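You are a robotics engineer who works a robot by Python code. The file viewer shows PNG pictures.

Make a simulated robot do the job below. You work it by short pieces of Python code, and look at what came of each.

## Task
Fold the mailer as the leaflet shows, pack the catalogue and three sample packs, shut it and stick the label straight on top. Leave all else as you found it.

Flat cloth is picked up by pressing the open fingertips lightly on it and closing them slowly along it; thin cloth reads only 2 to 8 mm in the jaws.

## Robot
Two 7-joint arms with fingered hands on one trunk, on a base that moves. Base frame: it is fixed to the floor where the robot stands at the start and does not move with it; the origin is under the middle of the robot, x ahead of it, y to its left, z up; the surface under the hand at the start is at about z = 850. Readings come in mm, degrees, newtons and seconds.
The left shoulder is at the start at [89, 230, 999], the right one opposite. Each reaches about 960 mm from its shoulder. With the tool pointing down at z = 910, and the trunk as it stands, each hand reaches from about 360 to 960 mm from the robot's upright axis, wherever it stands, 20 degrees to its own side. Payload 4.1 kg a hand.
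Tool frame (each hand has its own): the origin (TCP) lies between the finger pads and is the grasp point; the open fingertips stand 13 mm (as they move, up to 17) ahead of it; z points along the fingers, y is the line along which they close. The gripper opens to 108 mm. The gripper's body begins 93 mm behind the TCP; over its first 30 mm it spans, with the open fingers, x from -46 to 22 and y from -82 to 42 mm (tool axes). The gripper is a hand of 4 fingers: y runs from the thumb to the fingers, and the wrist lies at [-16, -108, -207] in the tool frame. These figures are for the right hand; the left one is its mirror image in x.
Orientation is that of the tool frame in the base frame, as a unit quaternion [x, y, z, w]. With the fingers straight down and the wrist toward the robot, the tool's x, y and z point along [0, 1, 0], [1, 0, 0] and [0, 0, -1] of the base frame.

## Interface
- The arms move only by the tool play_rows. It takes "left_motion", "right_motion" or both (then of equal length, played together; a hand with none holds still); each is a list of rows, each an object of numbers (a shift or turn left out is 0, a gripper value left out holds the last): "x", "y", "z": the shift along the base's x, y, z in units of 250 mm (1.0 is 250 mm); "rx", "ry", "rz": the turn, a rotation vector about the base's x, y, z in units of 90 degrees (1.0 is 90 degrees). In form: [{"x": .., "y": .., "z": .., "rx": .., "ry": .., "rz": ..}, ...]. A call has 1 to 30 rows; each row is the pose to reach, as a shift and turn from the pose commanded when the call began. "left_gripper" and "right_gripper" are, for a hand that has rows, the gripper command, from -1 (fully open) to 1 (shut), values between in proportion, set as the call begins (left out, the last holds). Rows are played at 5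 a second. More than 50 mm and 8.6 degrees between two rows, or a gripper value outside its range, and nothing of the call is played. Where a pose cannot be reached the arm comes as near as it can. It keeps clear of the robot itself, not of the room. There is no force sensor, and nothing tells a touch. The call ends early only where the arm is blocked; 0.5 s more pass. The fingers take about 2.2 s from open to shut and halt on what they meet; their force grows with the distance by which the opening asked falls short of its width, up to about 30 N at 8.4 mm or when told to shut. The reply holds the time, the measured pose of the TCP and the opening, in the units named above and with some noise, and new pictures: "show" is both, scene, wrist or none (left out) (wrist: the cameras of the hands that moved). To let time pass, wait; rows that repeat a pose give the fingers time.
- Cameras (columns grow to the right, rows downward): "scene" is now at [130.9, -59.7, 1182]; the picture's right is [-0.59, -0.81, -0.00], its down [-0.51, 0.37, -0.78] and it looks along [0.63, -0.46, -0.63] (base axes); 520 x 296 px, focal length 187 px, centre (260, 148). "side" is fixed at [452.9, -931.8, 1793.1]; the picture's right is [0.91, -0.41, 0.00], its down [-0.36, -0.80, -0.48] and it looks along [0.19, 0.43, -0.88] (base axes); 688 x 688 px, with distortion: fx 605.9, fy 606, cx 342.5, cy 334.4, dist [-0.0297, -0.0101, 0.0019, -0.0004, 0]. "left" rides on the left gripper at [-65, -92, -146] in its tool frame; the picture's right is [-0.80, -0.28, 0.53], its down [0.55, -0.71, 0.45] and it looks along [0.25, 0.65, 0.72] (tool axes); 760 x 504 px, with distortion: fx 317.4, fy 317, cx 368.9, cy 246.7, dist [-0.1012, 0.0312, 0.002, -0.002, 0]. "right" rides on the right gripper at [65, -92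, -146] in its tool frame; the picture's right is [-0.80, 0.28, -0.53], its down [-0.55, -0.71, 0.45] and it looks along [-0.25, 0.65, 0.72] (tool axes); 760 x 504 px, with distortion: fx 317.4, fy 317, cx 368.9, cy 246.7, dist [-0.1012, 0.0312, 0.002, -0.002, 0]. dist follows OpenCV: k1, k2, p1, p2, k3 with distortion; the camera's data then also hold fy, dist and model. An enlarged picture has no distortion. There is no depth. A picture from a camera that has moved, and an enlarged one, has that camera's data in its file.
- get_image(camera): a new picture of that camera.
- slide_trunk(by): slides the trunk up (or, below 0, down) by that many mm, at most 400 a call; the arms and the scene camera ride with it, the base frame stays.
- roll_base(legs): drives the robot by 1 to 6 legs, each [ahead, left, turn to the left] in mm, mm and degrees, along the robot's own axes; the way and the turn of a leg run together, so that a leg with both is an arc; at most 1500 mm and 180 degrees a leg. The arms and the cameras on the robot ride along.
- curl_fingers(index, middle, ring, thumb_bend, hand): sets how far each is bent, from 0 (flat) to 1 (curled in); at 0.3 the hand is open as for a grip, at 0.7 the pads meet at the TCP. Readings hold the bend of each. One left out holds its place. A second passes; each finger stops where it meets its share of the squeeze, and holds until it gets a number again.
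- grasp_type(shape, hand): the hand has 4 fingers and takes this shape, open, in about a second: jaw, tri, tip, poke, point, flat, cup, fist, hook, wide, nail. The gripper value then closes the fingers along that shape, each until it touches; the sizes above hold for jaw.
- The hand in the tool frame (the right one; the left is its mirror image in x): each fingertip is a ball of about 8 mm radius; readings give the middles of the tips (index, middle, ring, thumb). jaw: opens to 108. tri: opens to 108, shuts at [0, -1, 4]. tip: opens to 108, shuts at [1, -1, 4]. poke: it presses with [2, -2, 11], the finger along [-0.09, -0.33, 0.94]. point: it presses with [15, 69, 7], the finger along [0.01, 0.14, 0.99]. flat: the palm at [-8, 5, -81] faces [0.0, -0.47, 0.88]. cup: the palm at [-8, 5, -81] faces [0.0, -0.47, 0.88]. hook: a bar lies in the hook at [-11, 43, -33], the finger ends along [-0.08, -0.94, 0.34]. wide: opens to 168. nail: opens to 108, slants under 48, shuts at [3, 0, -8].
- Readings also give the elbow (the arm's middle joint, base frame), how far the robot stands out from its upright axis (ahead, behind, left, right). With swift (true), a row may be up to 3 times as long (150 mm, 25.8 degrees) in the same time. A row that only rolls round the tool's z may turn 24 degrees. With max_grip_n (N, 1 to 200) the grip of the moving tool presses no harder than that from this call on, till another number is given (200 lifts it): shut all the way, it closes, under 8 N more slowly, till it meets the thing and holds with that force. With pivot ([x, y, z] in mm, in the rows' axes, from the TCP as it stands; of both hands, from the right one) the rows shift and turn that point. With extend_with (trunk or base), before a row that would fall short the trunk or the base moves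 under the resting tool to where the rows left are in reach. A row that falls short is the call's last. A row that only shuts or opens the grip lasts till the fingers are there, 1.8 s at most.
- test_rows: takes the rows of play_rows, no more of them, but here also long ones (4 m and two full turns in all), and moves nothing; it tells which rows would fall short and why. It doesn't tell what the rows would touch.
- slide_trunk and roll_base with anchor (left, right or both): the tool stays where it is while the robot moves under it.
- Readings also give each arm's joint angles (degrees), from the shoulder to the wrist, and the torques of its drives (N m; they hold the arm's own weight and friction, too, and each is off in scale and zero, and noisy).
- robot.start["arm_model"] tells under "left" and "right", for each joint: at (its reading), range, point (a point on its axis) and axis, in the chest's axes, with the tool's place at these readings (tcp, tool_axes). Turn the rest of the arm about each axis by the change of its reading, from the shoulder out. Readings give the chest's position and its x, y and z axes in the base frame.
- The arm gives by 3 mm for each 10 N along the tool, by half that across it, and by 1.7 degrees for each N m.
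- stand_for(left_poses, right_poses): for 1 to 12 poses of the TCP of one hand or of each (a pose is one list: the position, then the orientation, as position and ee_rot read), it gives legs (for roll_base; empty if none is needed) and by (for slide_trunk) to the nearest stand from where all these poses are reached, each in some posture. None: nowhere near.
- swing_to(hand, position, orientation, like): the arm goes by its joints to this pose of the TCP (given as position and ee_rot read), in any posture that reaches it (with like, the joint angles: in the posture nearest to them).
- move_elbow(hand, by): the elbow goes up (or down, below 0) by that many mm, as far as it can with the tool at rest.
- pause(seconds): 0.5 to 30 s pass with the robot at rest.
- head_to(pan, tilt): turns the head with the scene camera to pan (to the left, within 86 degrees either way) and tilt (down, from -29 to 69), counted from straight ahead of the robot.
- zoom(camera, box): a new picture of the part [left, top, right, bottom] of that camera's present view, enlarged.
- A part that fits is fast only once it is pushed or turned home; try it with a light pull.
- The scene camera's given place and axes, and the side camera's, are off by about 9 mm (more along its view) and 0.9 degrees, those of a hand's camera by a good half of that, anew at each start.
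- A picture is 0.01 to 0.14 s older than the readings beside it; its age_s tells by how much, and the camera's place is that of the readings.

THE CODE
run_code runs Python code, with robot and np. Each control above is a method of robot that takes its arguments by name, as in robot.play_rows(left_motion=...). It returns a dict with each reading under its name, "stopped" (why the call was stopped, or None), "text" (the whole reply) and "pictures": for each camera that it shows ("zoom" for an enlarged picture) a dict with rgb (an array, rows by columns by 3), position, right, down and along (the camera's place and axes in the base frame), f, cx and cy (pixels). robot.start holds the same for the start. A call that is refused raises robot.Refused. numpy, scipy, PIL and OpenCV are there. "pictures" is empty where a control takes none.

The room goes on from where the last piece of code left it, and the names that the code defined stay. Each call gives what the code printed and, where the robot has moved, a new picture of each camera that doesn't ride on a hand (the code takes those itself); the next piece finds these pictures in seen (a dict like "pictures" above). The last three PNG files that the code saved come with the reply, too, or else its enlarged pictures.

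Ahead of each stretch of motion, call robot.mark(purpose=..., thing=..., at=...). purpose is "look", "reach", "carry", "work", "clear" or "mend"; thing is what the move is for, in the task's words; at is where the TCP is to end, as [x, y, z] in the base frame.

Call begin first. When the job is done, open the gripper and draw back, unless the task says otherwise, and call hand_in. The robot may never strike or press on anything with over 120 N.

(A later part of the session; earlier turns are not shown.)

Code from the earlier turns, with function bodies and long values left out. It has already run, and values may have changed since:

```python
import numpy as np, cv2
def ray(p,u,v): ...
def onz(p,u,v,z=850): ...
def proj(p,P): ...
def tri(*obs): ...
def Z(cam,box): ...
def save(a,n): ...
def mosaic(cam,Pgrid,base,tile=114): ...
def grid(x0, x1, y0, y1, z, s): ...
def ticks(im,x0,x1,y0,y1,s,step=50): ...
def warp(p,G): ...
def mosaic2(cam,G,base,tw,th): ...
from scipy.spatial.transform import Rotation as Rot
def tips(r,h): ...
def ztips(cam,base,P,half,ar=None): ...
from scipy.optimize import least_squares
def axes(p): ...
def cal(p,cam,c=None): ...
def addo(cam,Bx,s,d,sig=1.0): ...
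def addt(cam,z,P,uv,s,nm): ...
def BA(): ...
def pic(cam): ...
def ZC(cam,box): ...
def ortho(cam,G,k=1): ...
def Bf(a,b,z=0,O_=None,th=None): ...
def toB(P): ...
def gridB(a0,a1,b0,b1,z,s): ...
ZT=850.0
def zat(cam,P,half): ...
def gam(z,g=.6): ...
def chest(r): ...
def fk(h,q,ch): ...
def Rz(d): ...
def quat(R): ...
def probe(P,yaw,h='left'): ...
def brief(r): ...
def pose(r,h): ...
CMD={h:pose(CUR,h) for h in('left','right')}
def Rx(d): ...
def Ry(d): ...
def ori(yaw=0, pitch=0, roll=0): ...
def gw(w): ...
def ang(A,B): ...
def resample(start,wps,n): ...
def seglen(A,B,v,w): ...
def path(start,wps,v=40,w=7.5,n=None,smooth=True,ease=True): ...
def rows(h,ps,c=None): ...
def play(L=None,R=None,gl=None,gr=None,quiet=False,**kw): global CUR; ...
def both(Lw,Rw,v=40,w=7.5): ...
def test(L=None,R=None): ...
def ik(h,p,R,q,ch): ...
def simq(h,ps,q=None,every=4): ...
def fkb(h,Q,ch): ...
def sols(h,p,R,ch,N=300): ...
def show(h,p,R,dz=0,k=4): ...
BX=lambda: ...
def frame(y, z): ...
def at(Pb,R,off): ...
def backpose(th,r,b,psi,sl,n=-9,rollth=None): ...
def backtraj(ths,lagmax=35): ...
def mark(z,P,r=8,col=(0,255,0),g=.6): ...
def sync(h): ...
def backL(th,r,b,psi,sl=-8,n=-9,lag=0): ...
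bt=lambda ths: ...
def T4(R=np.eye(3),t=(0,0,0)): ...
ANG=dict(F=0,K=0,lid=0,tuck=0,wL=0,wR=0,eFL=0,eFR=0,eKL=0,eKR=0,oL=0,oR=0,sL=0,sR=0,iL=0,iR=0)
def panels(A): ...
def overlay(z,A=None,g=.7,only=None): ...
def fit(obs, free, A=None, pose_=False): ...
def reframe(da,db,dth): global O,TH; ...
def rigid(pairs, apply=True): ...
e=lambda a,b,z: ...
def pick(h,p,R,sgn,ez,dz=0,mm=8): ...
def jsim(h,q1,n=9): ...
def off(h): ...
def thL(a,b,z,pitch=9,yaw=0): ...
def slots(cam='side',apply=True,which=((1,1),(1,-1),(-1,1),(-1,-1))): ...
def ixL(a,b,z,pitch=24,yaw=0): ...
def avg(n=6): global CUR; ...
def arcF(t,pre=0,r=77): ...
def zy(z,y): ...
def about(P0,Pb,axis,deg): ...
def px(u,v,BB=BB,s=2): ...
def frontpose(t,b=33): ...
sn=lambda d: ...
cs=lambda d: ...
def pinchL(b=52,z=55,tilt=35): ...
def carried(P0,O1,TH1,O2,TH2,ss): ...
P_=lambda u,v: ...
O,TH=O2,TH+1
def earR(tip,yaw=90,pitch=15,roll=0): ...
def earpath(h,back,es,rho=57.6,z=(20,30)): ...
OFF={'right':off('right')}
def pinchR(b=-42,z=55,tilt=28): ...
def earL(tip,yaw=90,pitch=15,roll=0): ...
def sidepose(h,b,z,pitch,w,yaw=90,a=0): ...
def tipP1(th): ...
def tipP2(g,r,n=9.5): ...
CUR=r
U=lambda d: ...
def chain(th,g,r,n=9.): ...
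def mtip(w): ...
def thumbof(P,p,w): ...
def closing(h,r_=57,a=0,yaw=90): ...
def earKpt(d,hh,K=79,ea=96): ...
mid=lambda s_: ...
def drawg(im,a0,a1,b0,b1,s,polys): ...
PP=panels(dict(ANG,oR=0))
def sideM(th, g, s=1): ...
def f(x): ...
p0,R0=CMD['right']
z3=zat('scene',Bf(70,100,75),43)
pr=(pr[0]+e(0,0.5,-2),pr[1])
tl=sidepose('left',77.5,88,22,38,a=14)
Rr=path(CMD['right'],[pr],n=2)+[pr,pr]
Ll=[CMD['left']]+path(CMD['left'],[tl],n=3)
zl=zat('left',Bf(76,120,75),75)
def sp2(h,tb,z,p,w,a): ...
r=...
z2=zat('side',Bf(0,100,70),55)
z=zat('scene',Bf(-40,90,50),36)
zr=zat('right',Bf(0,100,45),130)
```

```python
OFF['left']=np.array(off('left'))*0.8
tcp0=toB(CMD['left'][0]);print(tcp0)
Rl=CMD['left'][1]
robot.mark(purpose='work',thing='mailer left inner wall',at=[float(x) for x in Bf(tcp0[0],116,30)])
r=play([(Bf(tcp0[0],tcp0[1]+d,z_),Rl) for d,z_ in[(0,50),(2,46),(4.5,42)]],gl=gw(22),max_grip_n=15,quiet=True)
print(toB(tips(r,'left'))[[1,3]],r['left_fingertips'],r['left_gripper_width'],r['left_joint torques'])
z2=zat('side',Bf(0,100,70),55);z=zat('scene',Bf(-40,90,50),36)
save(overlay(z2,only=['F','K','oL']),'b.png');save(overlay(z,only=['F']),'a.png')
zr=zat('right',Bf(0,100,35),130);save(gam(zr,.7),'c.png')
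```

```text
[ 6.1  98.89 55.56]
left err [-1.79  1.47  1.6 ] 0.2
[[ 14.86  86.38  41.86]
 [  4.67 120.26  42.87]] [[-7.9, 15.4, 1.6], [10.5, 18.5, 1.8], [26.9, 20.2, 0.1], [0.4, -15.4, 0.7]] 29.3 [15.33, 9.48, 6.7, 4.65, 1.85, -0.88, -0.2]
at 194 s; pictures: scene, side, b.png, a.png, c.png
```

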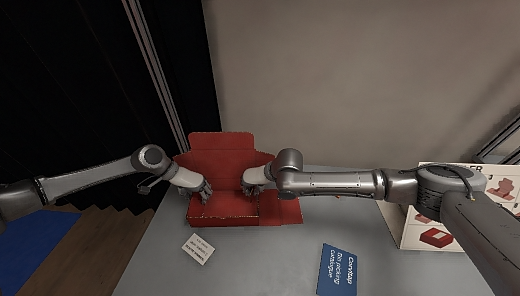

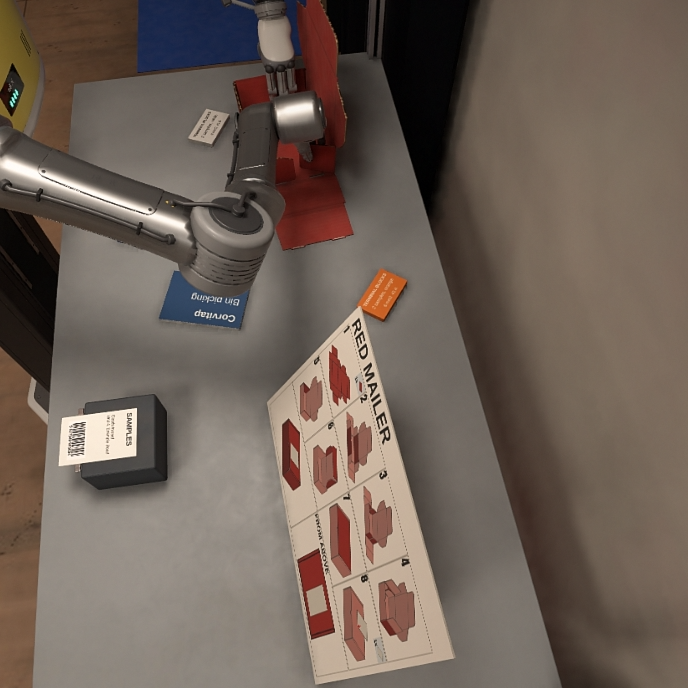

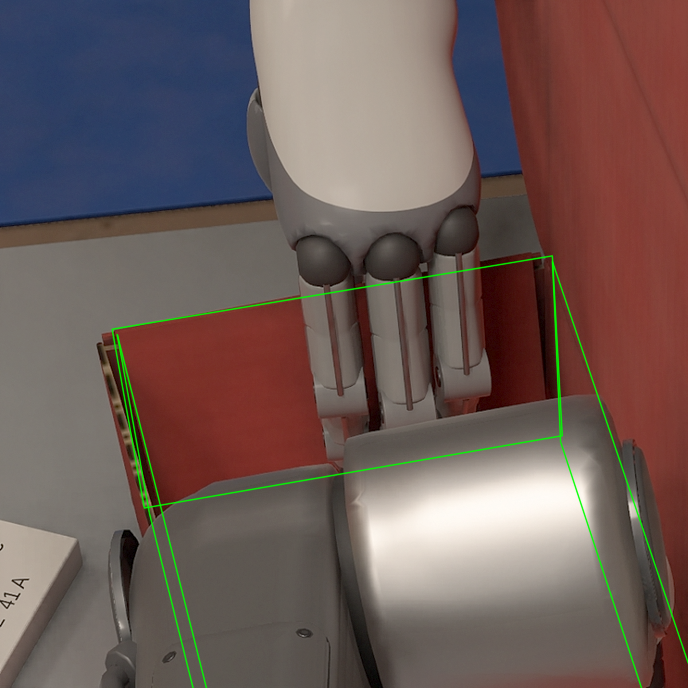

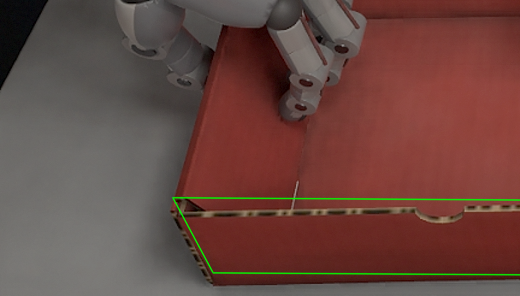

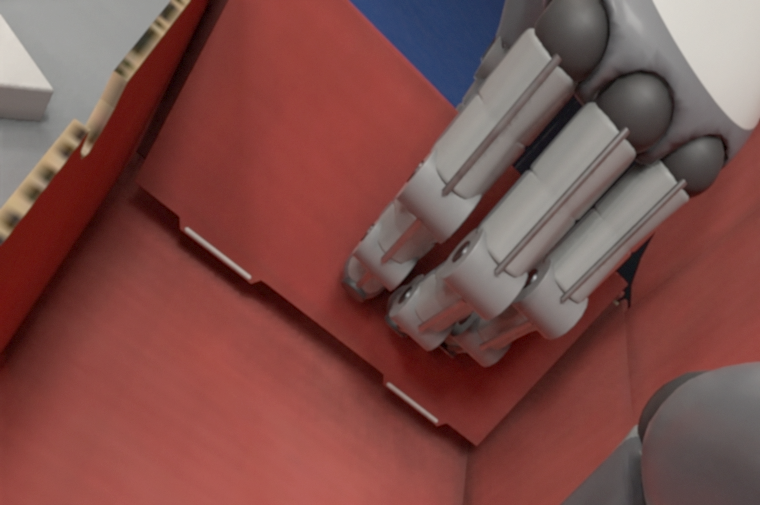

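```python
def fitside(obs,x0,s=1):
    def f(x):
        out=[]
        A=dict(ANG,oL=90,sL=x[0],iL=x[1]-x[0],oR=90,sR=x[0],iR=x[1]-x[0],F=x[5]);P=panels(A)
        for c,n,i,u,v in obs:
            X=Bf(*P[n][i],O_=Bf(x[2],x[3]),th=TH+x[4]);out+=list((proj(c,X)-[u,v])*((X-c['position'])@c['along'])/c['f'])
        return np.array(out+[(x[0]-x[1]/2)*.02,(x[5]-90)*.2])
    s_=least_squares(f,x0);print(np.round(s_.x,1),np.round(s_.fun,1));return s_.x
slots(apply=False)
x=fitside([(zr,'iL',1,141,187),(zr,'iL',2,478,441),(z2,'iL',0,114,334),(z2,'iL',3,534,261),(z2,'F',2,101,344),(z,'F',2,186,213),(z,'F',1,217,283)],[75,150,0,0,0,90])
im=ortho('side',gridB(-100,110,-300,-90,3,3.2))
save(drawg(gam({'rgb':im},.7),-100,110,-300,-90,3.2,[PP['oR'][:,:2],PP['iR'][:,:2],[(25,-112.5),(55.6,-112.5),(55.6,-116.1),(25,-116.1)]]),'a.png')
z=zat('scene',Bf(-76,115,65),12);save(gam(z,.6),'b.png')
zl=zat('left',Bf(-70,118,65),75);save(gam(zl,.6),'c.png')
print(CUR['left_gripper_width'],CUR['left_bend'])
```

```text
1 slots [[42.4, -115.0]]
[ 46.1 159.9  -0.4  -2.9   1.7  88.1] [-0.9 -1.2 -0.8  0.6  0.3  0.8 -0.5 -1.  -0.   1.1 -2.7 -1.   2.  -1.5 -0.7 -0.4]
29.3 [0.66, 0.64, 0.61, 0.6]
at 194 s; pictures: a.png, b.png, c.png
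```

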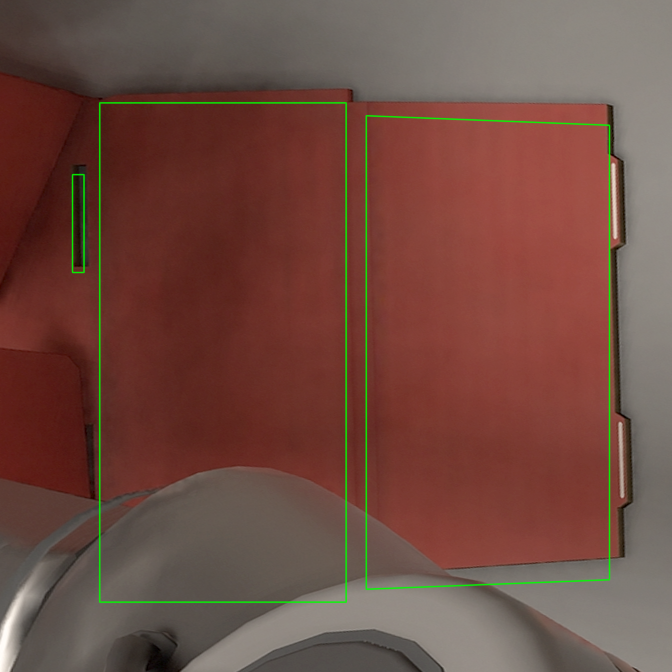

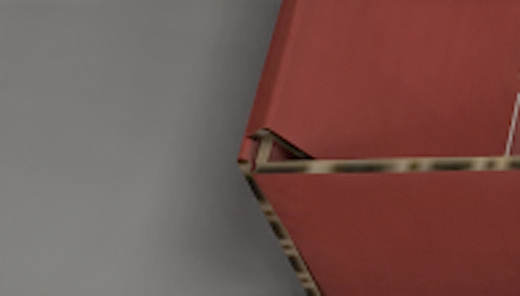

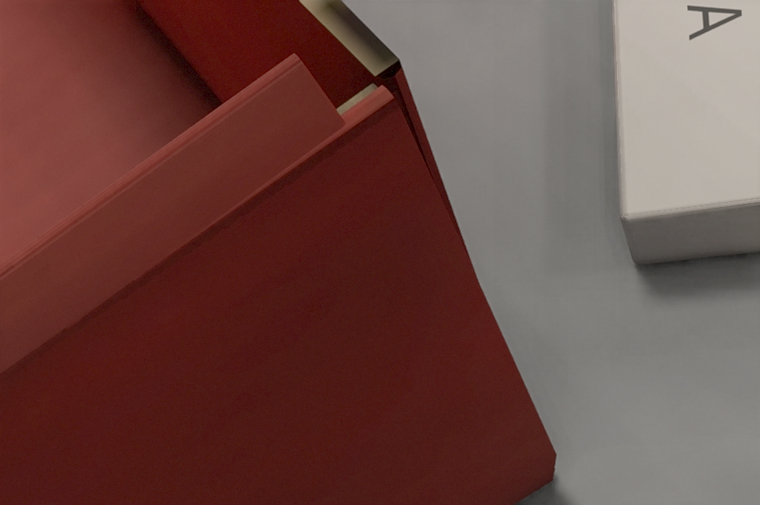

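```python
reframe(-0.3,-2,1.45)
T=tips(CUR,'left');print(toB(T),toB(CUR['left_position']))
zr=zat('right',T[1],75);save(mark(zr,T,7.5),'a.png')
zl=zat('left',T[3],110);save(mark(zl,T,8,g=.5),'b.png')
z=zat('scene',(T[1]+T[3])/2,22);save(mark(z,T,8),'c.png')
```

```text
[[ -0.93  91.49  42.01]
 [ 17.39  87.97  41.86]
 [ 33.75  85.9   43.59]
 [  8.07 122.1   42.87]] [  7.31 106.71  43.6 ]
at 194 s; pictures: a.png, b.png, c.png
```

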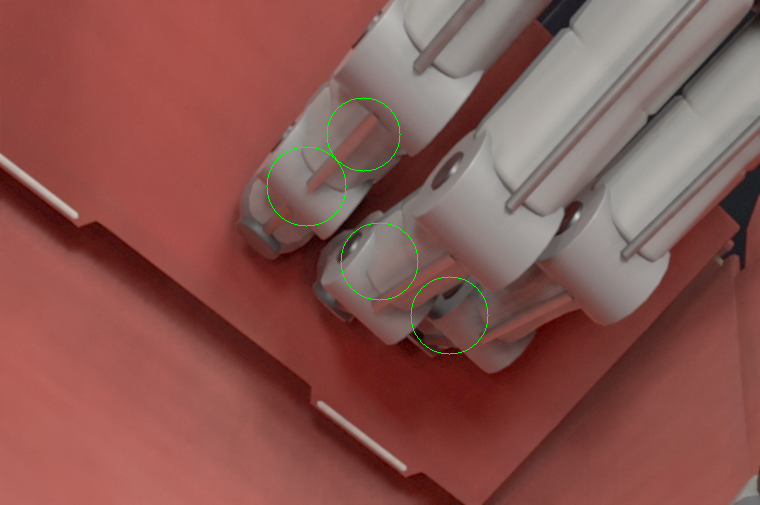

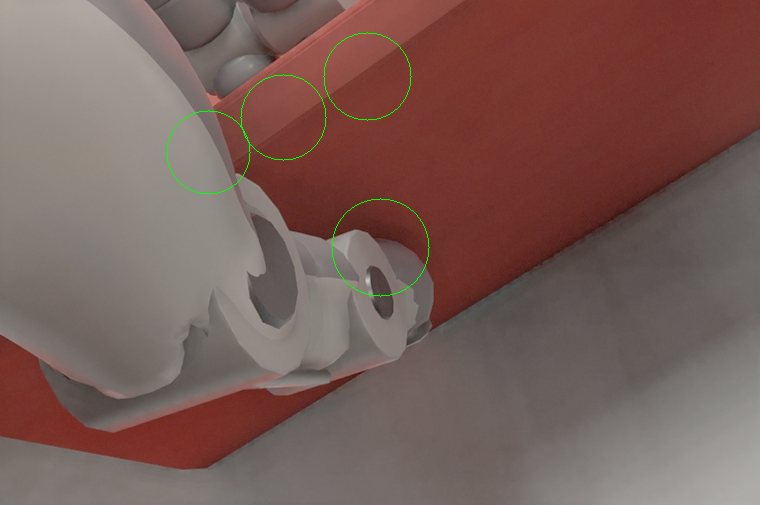

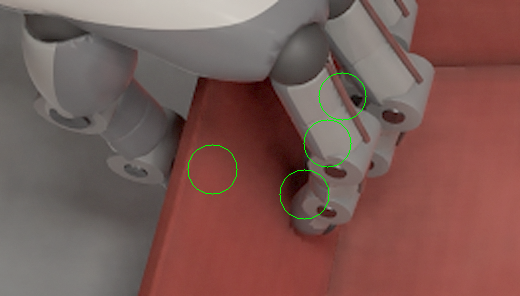

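```python
p1,R1=CMD['left']
robot.mark(purpose='work',thing='mailer left inner wall',at=[float(x) for x in p1+e(0,9,-1)])
r=play([(p1+e(0,d,-d/9),R1) for d in(2,5,8,9,9)],gl=1,max_grip_n=30,quiet=True)
print(toB(tips(r,'left'))[[1,3]],r['left_fingertips'],r['left_gripper_width'],r['left_joint torques'])
z2=zat('side',Bf(0,100,70),55);z=zat('scene',Bf(-40,90,50),36)
save(overlay(z2,only=['F','K','oL']),'b.png');save(overlay(z,only=['F']),'a.png')
zr=zat('right',Bf(0,100,35),130);save(gam(zr,.7),'c.png')
```

```text
left err [-0.14  0.22 -1.1 ] 0.3
[[ 19.61 103.89  37.52]
 [  8.33 124.23  38.28]] [[-11.0, 9.5, 3.2], [10.9, 10.3, 2.4], [26.9, 8.2, -1.7], [-0.8, -9.8, 1.6]] 10.4 [14.57, 12.65, 8.13, 4.38, 1.95, -0.53, -0.23]
at 196 s; pictures: scene, side, b.png, a.png, c.png
```

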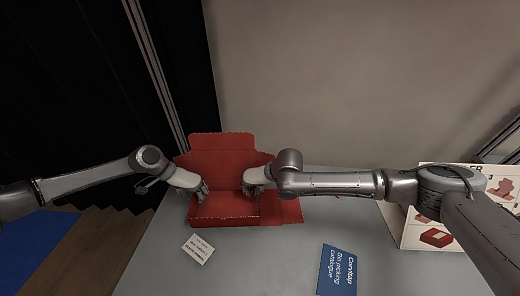

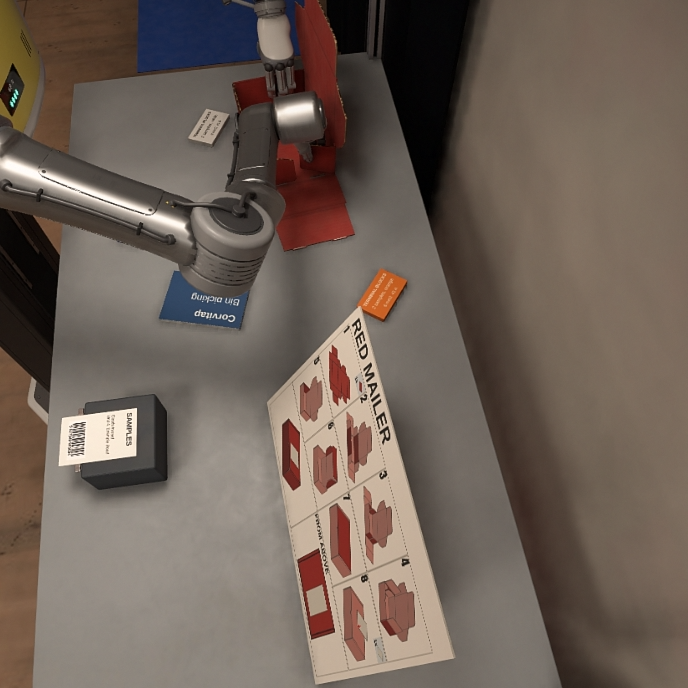

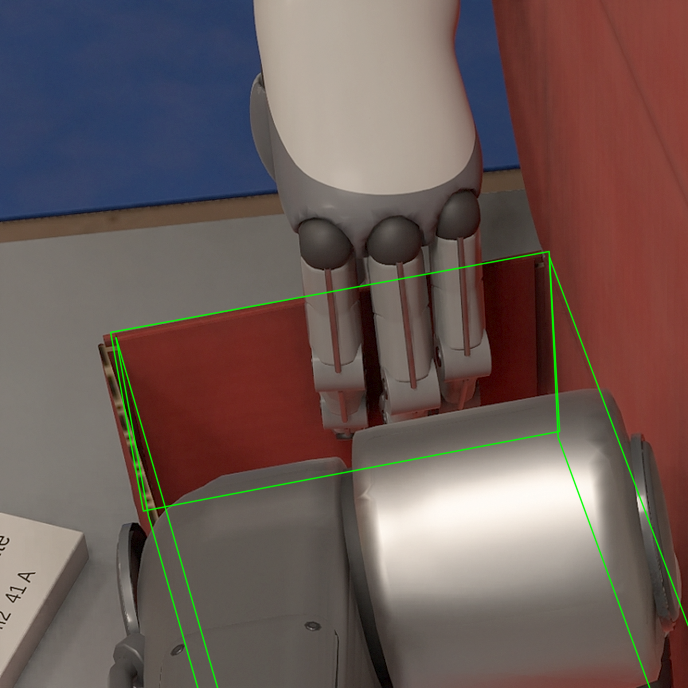

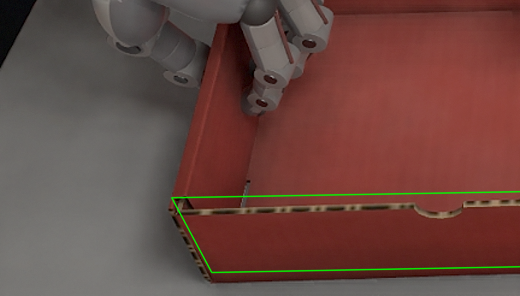

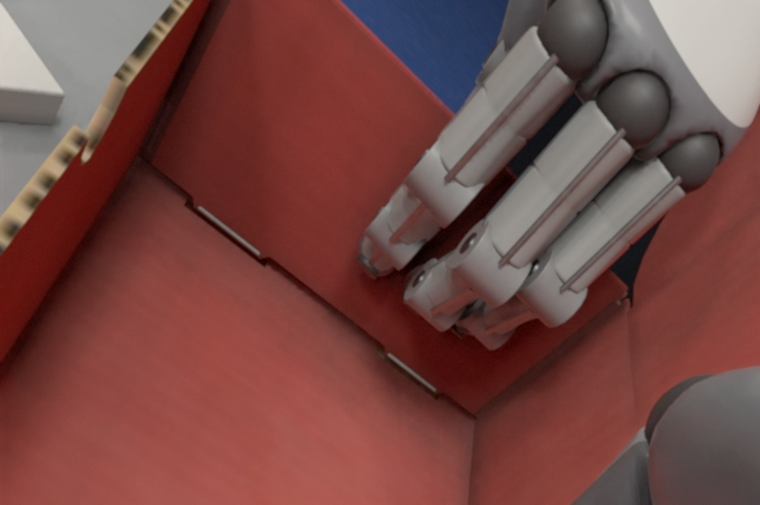

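```python
zr=zat('right',Bf(-40,113,4),63);save(gam(zr,.6),'a.png')
zr2=zat('right',Bf(40,113,4),63);save(gam(zr2,.55),'b.png')
z5=ZC('side',[265,335,380,450]);save(np.rot90(z5['rgb']).copy(),'c.png')
```

```text
at 196 s; pictures: a.png, b.png, c.png
```

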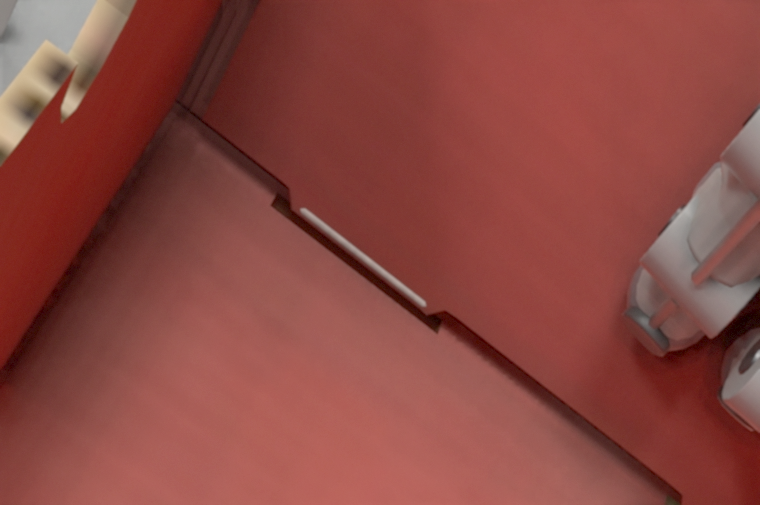

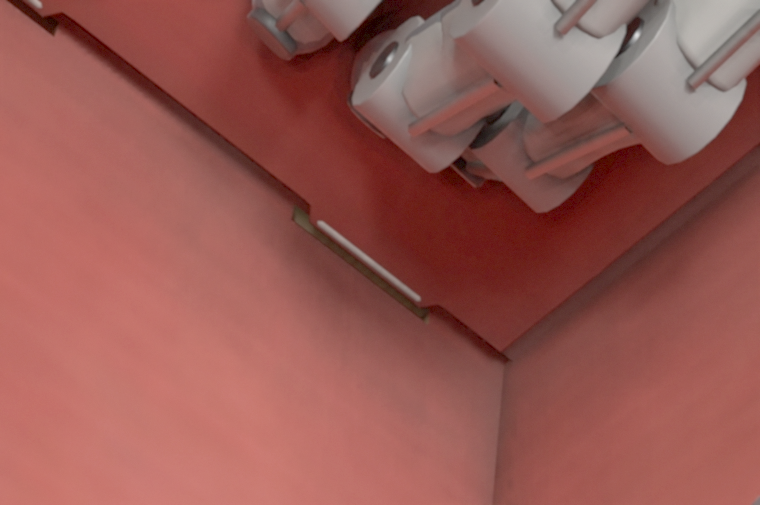

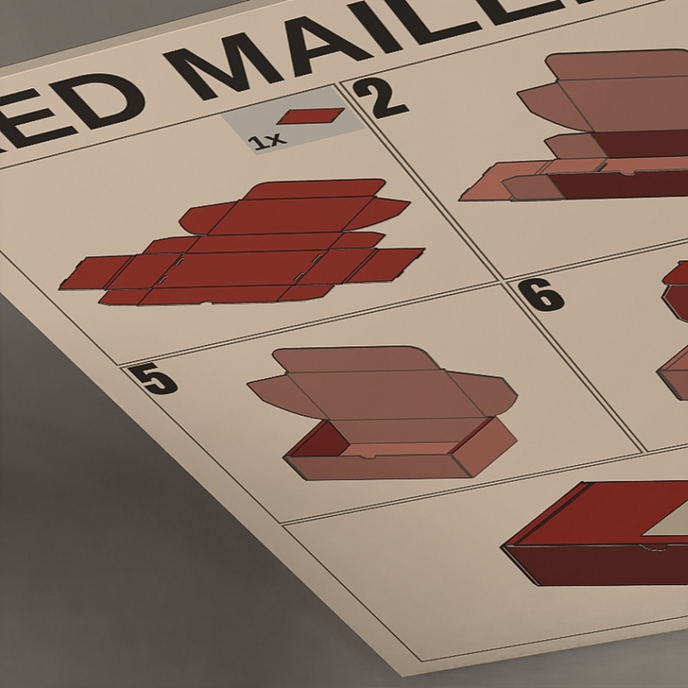

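```python
print(CUR['left_gripper_width'])
# slot near-edge corners and stripe ends in the two right-camera zooms
for c,pts,st in((zr,[(271,205),(438,332)],[(304,211),(424,304)]),(zr2,[(292,218),(424,320)],[(321,224),(418,298)])):
    S=[toB(onz(c,u,v,ZT+3)) for u,v in pts];print('slot',np.round(S,1).tolist())
    bb=np.mean([s_[1] for s_ in S])
    for u,v in st:
        d=BX().T@ray(c,u,v) if np.ndim(ray(c,u,v))==1 else BX().T@ray(c,u,v)[1];o=toB(c['position'])
        print('  stripe',[np.round(o+d*(bb+k-o[1])/d[1],1).tolist() for k in(0,1)])
zl=zat('left',Bf(-70,118,70),63);save(gam(zl,.55),'a.png')
z=zat('scene',Bf(-76,115,60),22);save(gam(z,.6),'b.png')
zs=zat('side',Bf(-60,118,75),28);save(gam(zs,.6),'c.png')
```

```text
10.4
slot [[-60.2, 106.2, 3.0], [-28.5, 106.8, 3.0]]
  stripe [[-55.7, 106.5, 5.7], [-55.7, 107.5, 5.1]]
  stripe [[-32.9, 106.5, 5.8], [-32.8, 107.5, 5.2]]
slot [[20.7, 107.3, 3.0], [51.5, 107.5, 3.0]]
  stripe [[25.2, 107.4, 5.6], [25.5, 108.4, 5.0]]
  stripe [[47.6, 107.4, 5.9], [48.0, 108.4, 5.3]]
at 196 s; pictures: a.png, b.png, c.png
```

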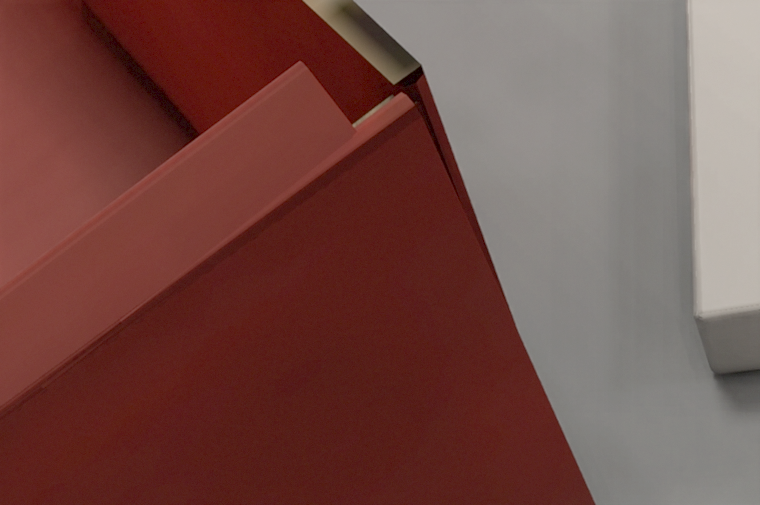

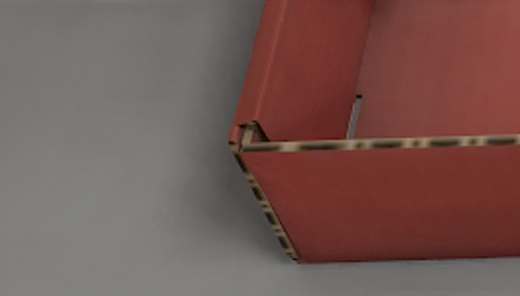

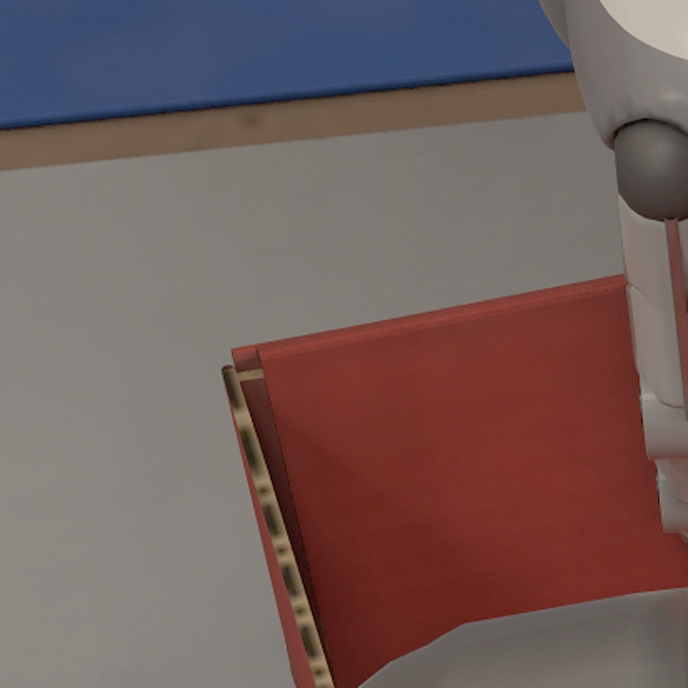

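```python
def stripes(cam='right',s=1,name='a.png'):
    ims=[]
    for a_ in(-40,40):
        c=zat(cam,Bf(a_,113*s,4),63);u,v=proj(c,Bf(a_,113*s,4)).astype(int);u=np.clip(u,190,570);v=np.clip(v,150,354)
        ims.append(gam(c,.6)[v-150:v+150,u-190:u+190])
    save(np.hstack(ims),name)
reframe(-2,-3,0.5)
p1,R1=CMD['left'];c=toB(p1)
q=about((p1,R1),c,(1,0,0),0)
Ld=[(p1+e(0,0,-d),ori(-90,-pp)) for d,pp in((3,2),(6,4),(8,5))]
print(ang(R1,ori(-90,0)))
Ld=[(p1+e(0,0,-d),Rot.from_rotvec(e(1,0,0)*np.radians(pp)).as_matrix()@R1) for d,pp in((3,2),(6,4),(8,5))]
print((BX().T@Ld[-1][1])[:,1])
robot.mark(purpose='work',thing='mailer left inner wall tabs',at=[float(x) for x in Ld[-1][0]])
r=play(Ld,quiet=True)
print(toB(tips(r,'left'))[[1,3]],r['left_fingertips'],r['left_gripper_width'],r['left_joint torques'])
stripes()
zl=zat('left',Bf(-70,118,70),63);save(gam(zl,.55),'b.png')
zs=zat('side',Bf(-60,118,75),28);save(gam(zs,.6),'c.png')
```

```text
1.9500000000000115
[-0.03 -1.   -0.09]
left err [-0.95  0.32  5.5 ] 0.3
[[ 21.84 108.55  35.68]
 [ 10.67 127.33  37.71]] [[-8.4, 9.3, 1.1], [11.0, 8.7, 2.1], [26.8, 8.6, -2.8], [-0.8, -9.8, 1.6]] 10.9 [12.01, 8.27, 3.16, 0.95, -0.11, -1.28, -0.59]
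at 197 s; pictures: scene, side, a.png, b.png, c.png
```

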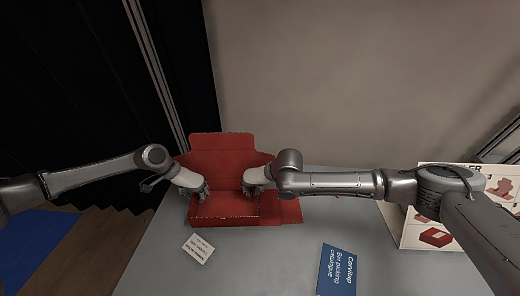

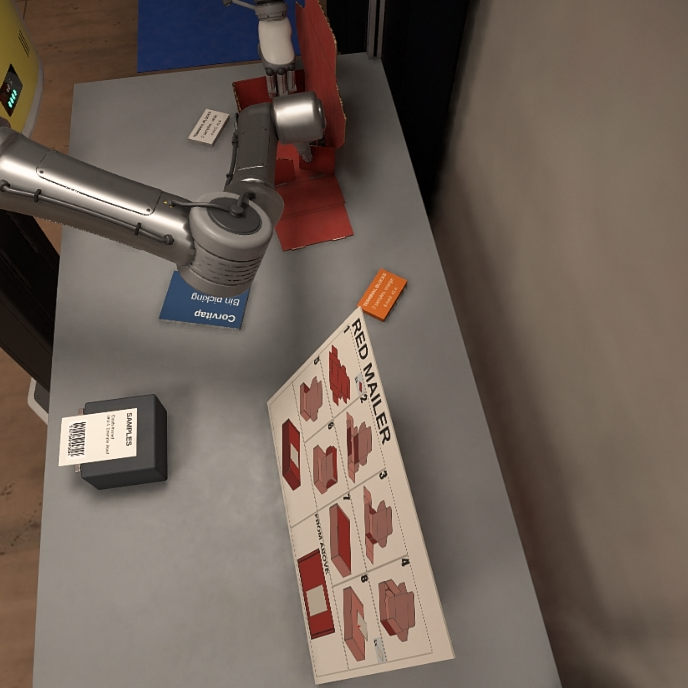

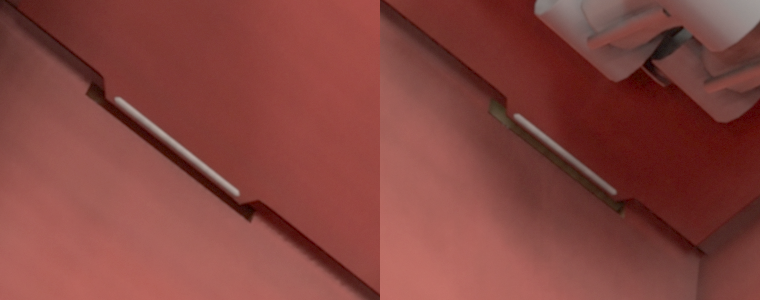

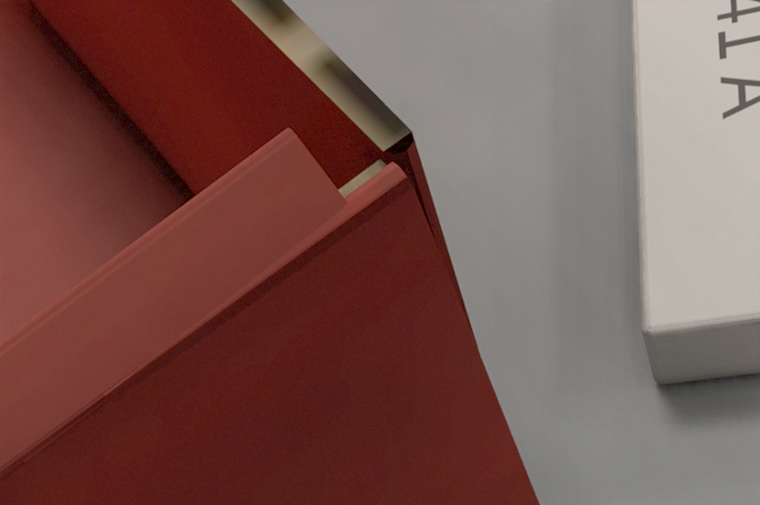

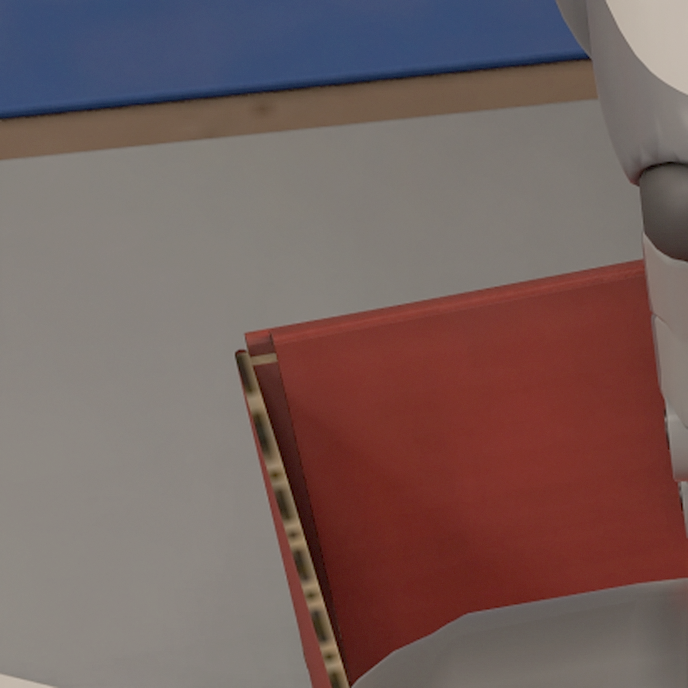

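```python
robot.mark(purpose='work',thing='mailer left inner wall tabs',at=[float(x) for x in p1+e(0,0,-2.5)])
pq=(p1+e(0,0,-2.5),Ld[0][1])
r=play([pq,pq],gl=gw(21),quiet=True)
print(toB(tips(r,'left'))[[1,3]],r['left_fingertips'],r['left_gripper_width'],r['left_joint torques'])
zr=zat('right',Bf(0,100,35),130);save(gam(zr,.7),'a.png')
zl=zat('left',Bf(-70,118,70),63);save(gam(zl,.55),'b.png')
z=zat('scene',Bf(-40,110,50),30);save(gam(z,.6),'c.png')
```

```text
left err [-1.07  0.4  -0.4 ] 0.2
[[ 22.   103.65  35.68]
 [ 11.24 134.02  37.69]] [[-8.2, 15.0, 3.8], [11.5, 13.5, 1.9], [27.3, 13.8, -1.3], [-0.4, -16.5, 1.0]] 24.0 [14.4, 12.69, 7.54, 2.95, 1.52, -0.33, -0.3]
at 199 s; pictures: scene, side, a.png, b.png, c.png
```

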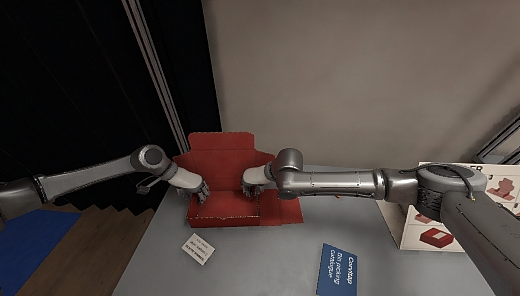

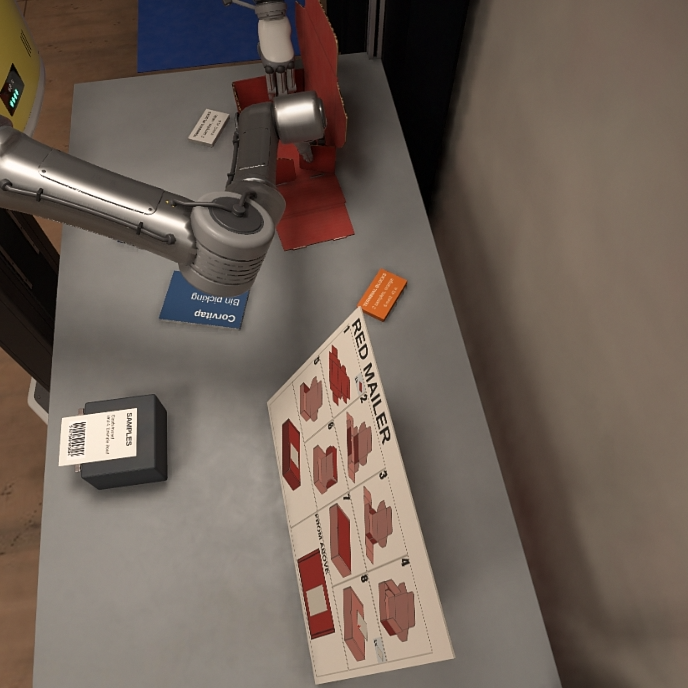

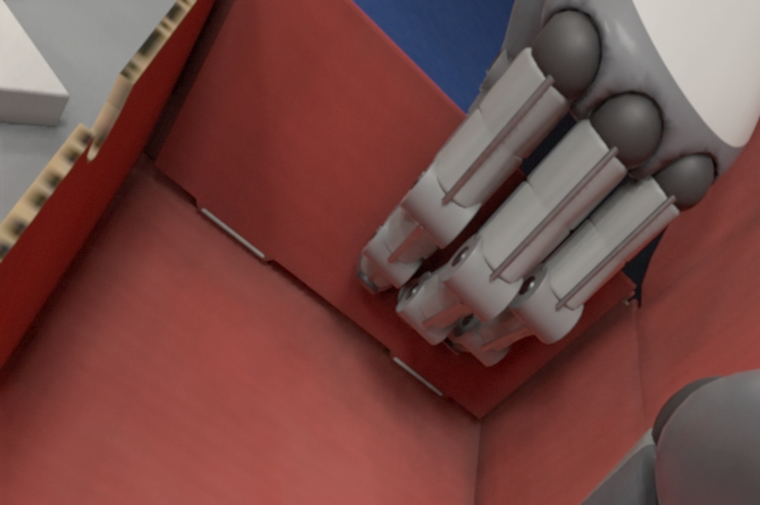

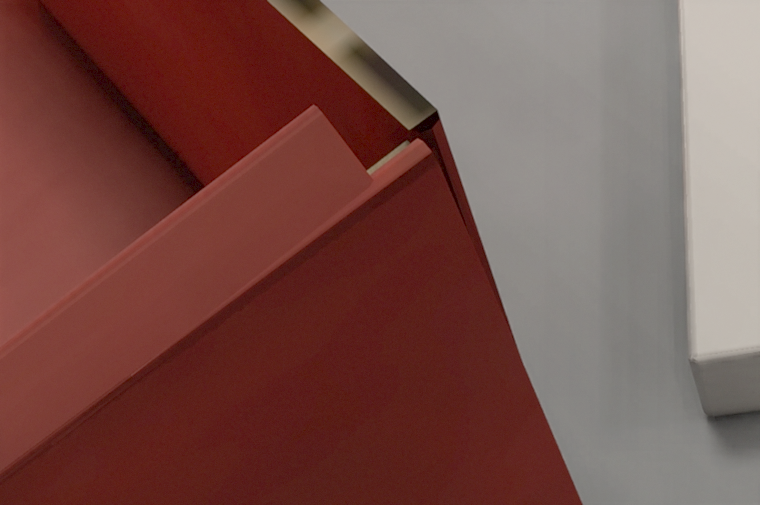

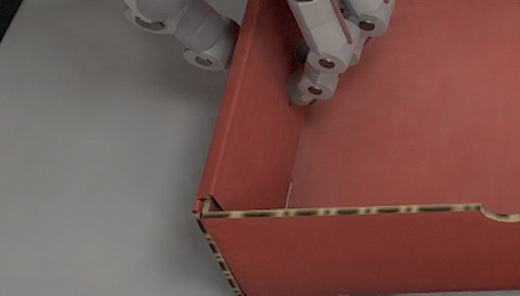

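```python
r=play([CMD['left']],gl=gw(34),quiet=True)
print(toB(tips(r,'left'))[[1,3]],r['left_fingertips'],r['left_gripper_width'],r['left_joint torques'])
zr=zat('right',Bf(0,100,35),130);save(gam(zr,.7),'a.png')
stripes(name='b.png')
z=zat('scene',Bf(-40,110,50),30);save(gam(z,.6),'c.png')
```

```text
left err [-1.07  0.4  -0.8 ] 0.2
[[ 19.88  91.2   32.84]
 [ 14.13 143.08  35.71]] [[-9.8, 25.5, 4.0], [9.8, 26.1, 4.0], [28.0, 24.8, -0.1], [2.2, -25.6, 2.8]] 34.6 [14.55, 12.99, 7.54, 3.15, 1.52, -0.19, -0.21]
at 200 s; pictures: scene, side, a.png, b.png, c.png
```

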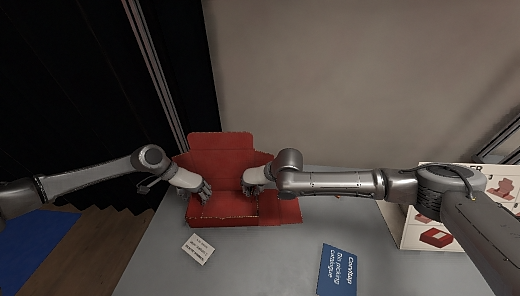

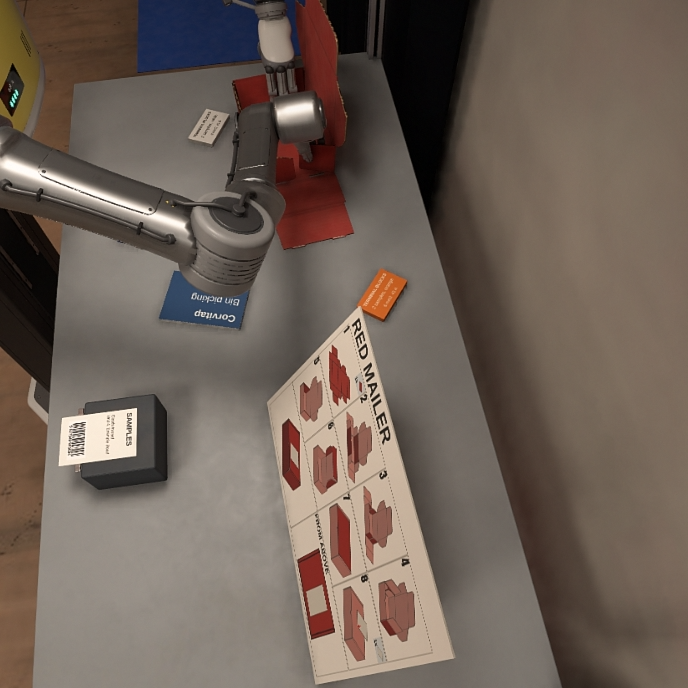

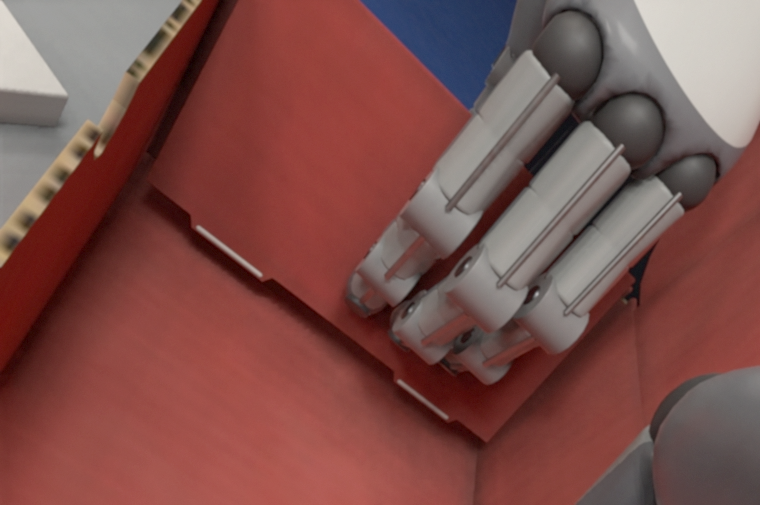

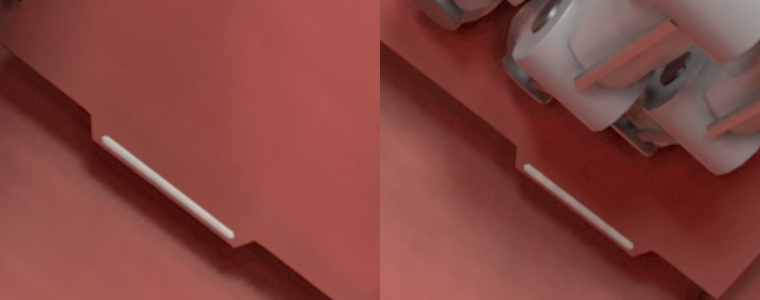

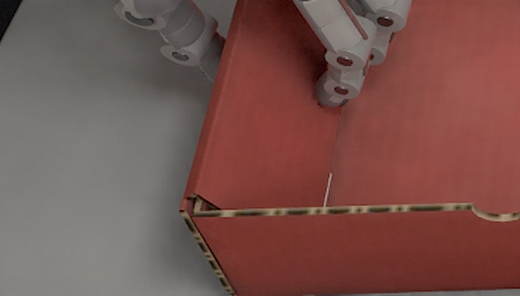

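```python
im=ortho('side',gridB(-100,110,-300,-90,3,3.2))
save(drawg(gam({'rgb':im},.7),-100,110,-300,-90,3.2,[PP['oR'][:,:2],PP['iR'][:,:2],[(25,-112.5),(55.6,-112.5),(55.6,-116.1),(25,-116.1)]]),'a.png')
z3=zat('side',Bf(77,-40,100),95); save(overlay(z3,dict(ANG,K=87,eKR=112),only=['K','lid','wR','wL','tuck','eKR']),'b.png')
zs=zat('side',Bf(70,118,75),25);save(gam(zs,.5),'c.png')
```

```text
at 200 s; pictures: a.png, b.png, c.png
```

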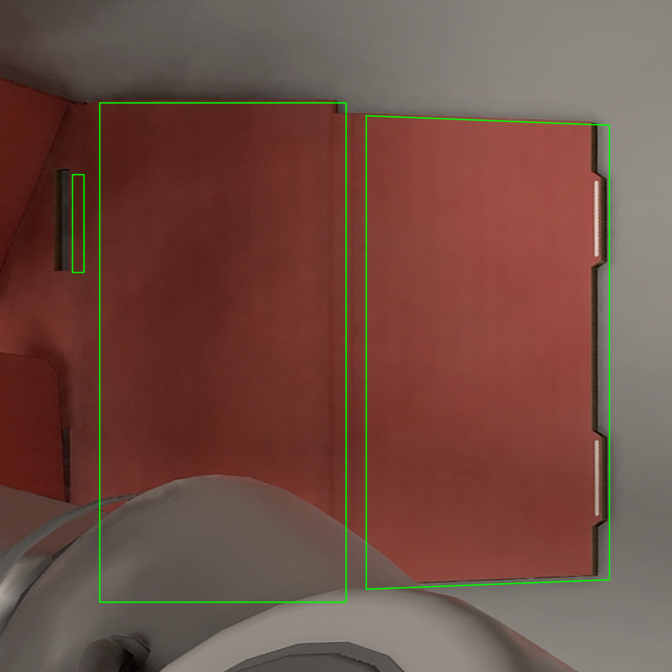

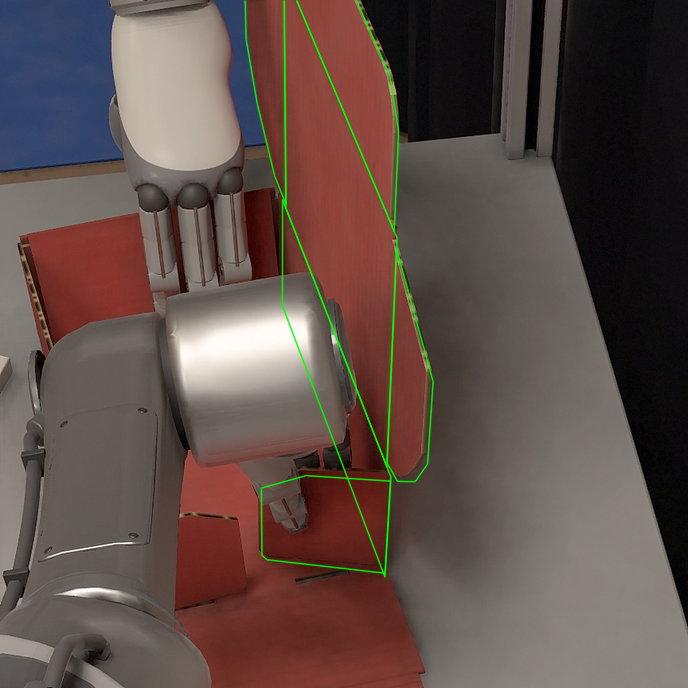

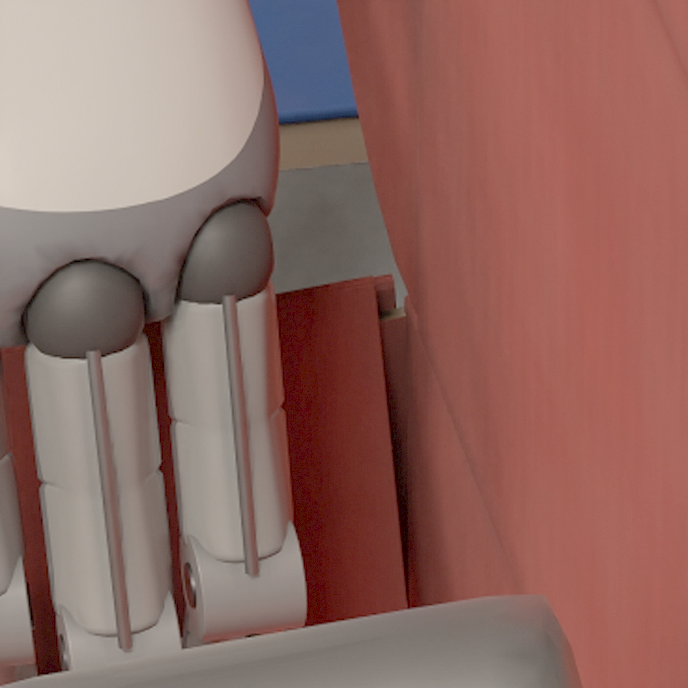

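```python
reframe(0.7,5,-0.1)
print(toB(CUR['left_position']),toB(tips(CUR,'left')))
OFF['left']=np.array(off('left'))*0.8
a0=toB(CMD['left'][0])[0];Rv=ori(-90,-2)
robot.mark(purpose='work',thing='mailer left inner wall tabs',at=[float(x) for x in Bf(a0,117,22)])
r=play([(Bf(a0,b_,z_)-OFF['left'],Rv) for b_,z_ in[(112.5,37),(113,35),(114,33),(115,31.5),(116,30),(117,28.5),(117,27),(117,25.5),(117,24),(117,23)]],gl=1,max_grip_n=7,quiet=True)
print(toB(tips(r,'left'))[[1,3]],r['left_fingertips'],r['left_gripper_width'],r['left_joint torques'])
stripes()
zl=zat('left',Bf(-70,118,70),63);save(gam(zl,.55),'b.png')
z=zat('scene',Bf(-60,113,50),24);save(gam(z,.6),'c.png')
```

```text
[ 10.13 112.51  37.7 ] [[ -0.54  87.5   32.92]
 [ 19.03  86.24  32.84]
 [ 37.27  86.79  36.93]
 [ 13.19 138.1   35.71]]
left err [-1.05 -0.21  0.36] 0.3
[[ 20.94  98.1   19.07]
 [ 10.11 126.1   23.11]] [[-8.5, 17.8, 2.5], [10.0, 18.5, 4.3], [27.9, 17.3, 0.2], [-0.9, -9.6, 1.2]] 21.1 [13.65, 11.4, 6.7, 3.46, 1.44, -0.4, -0.27]
at 203 s; pictures: scene, side, a.png, b.png, c.png
```

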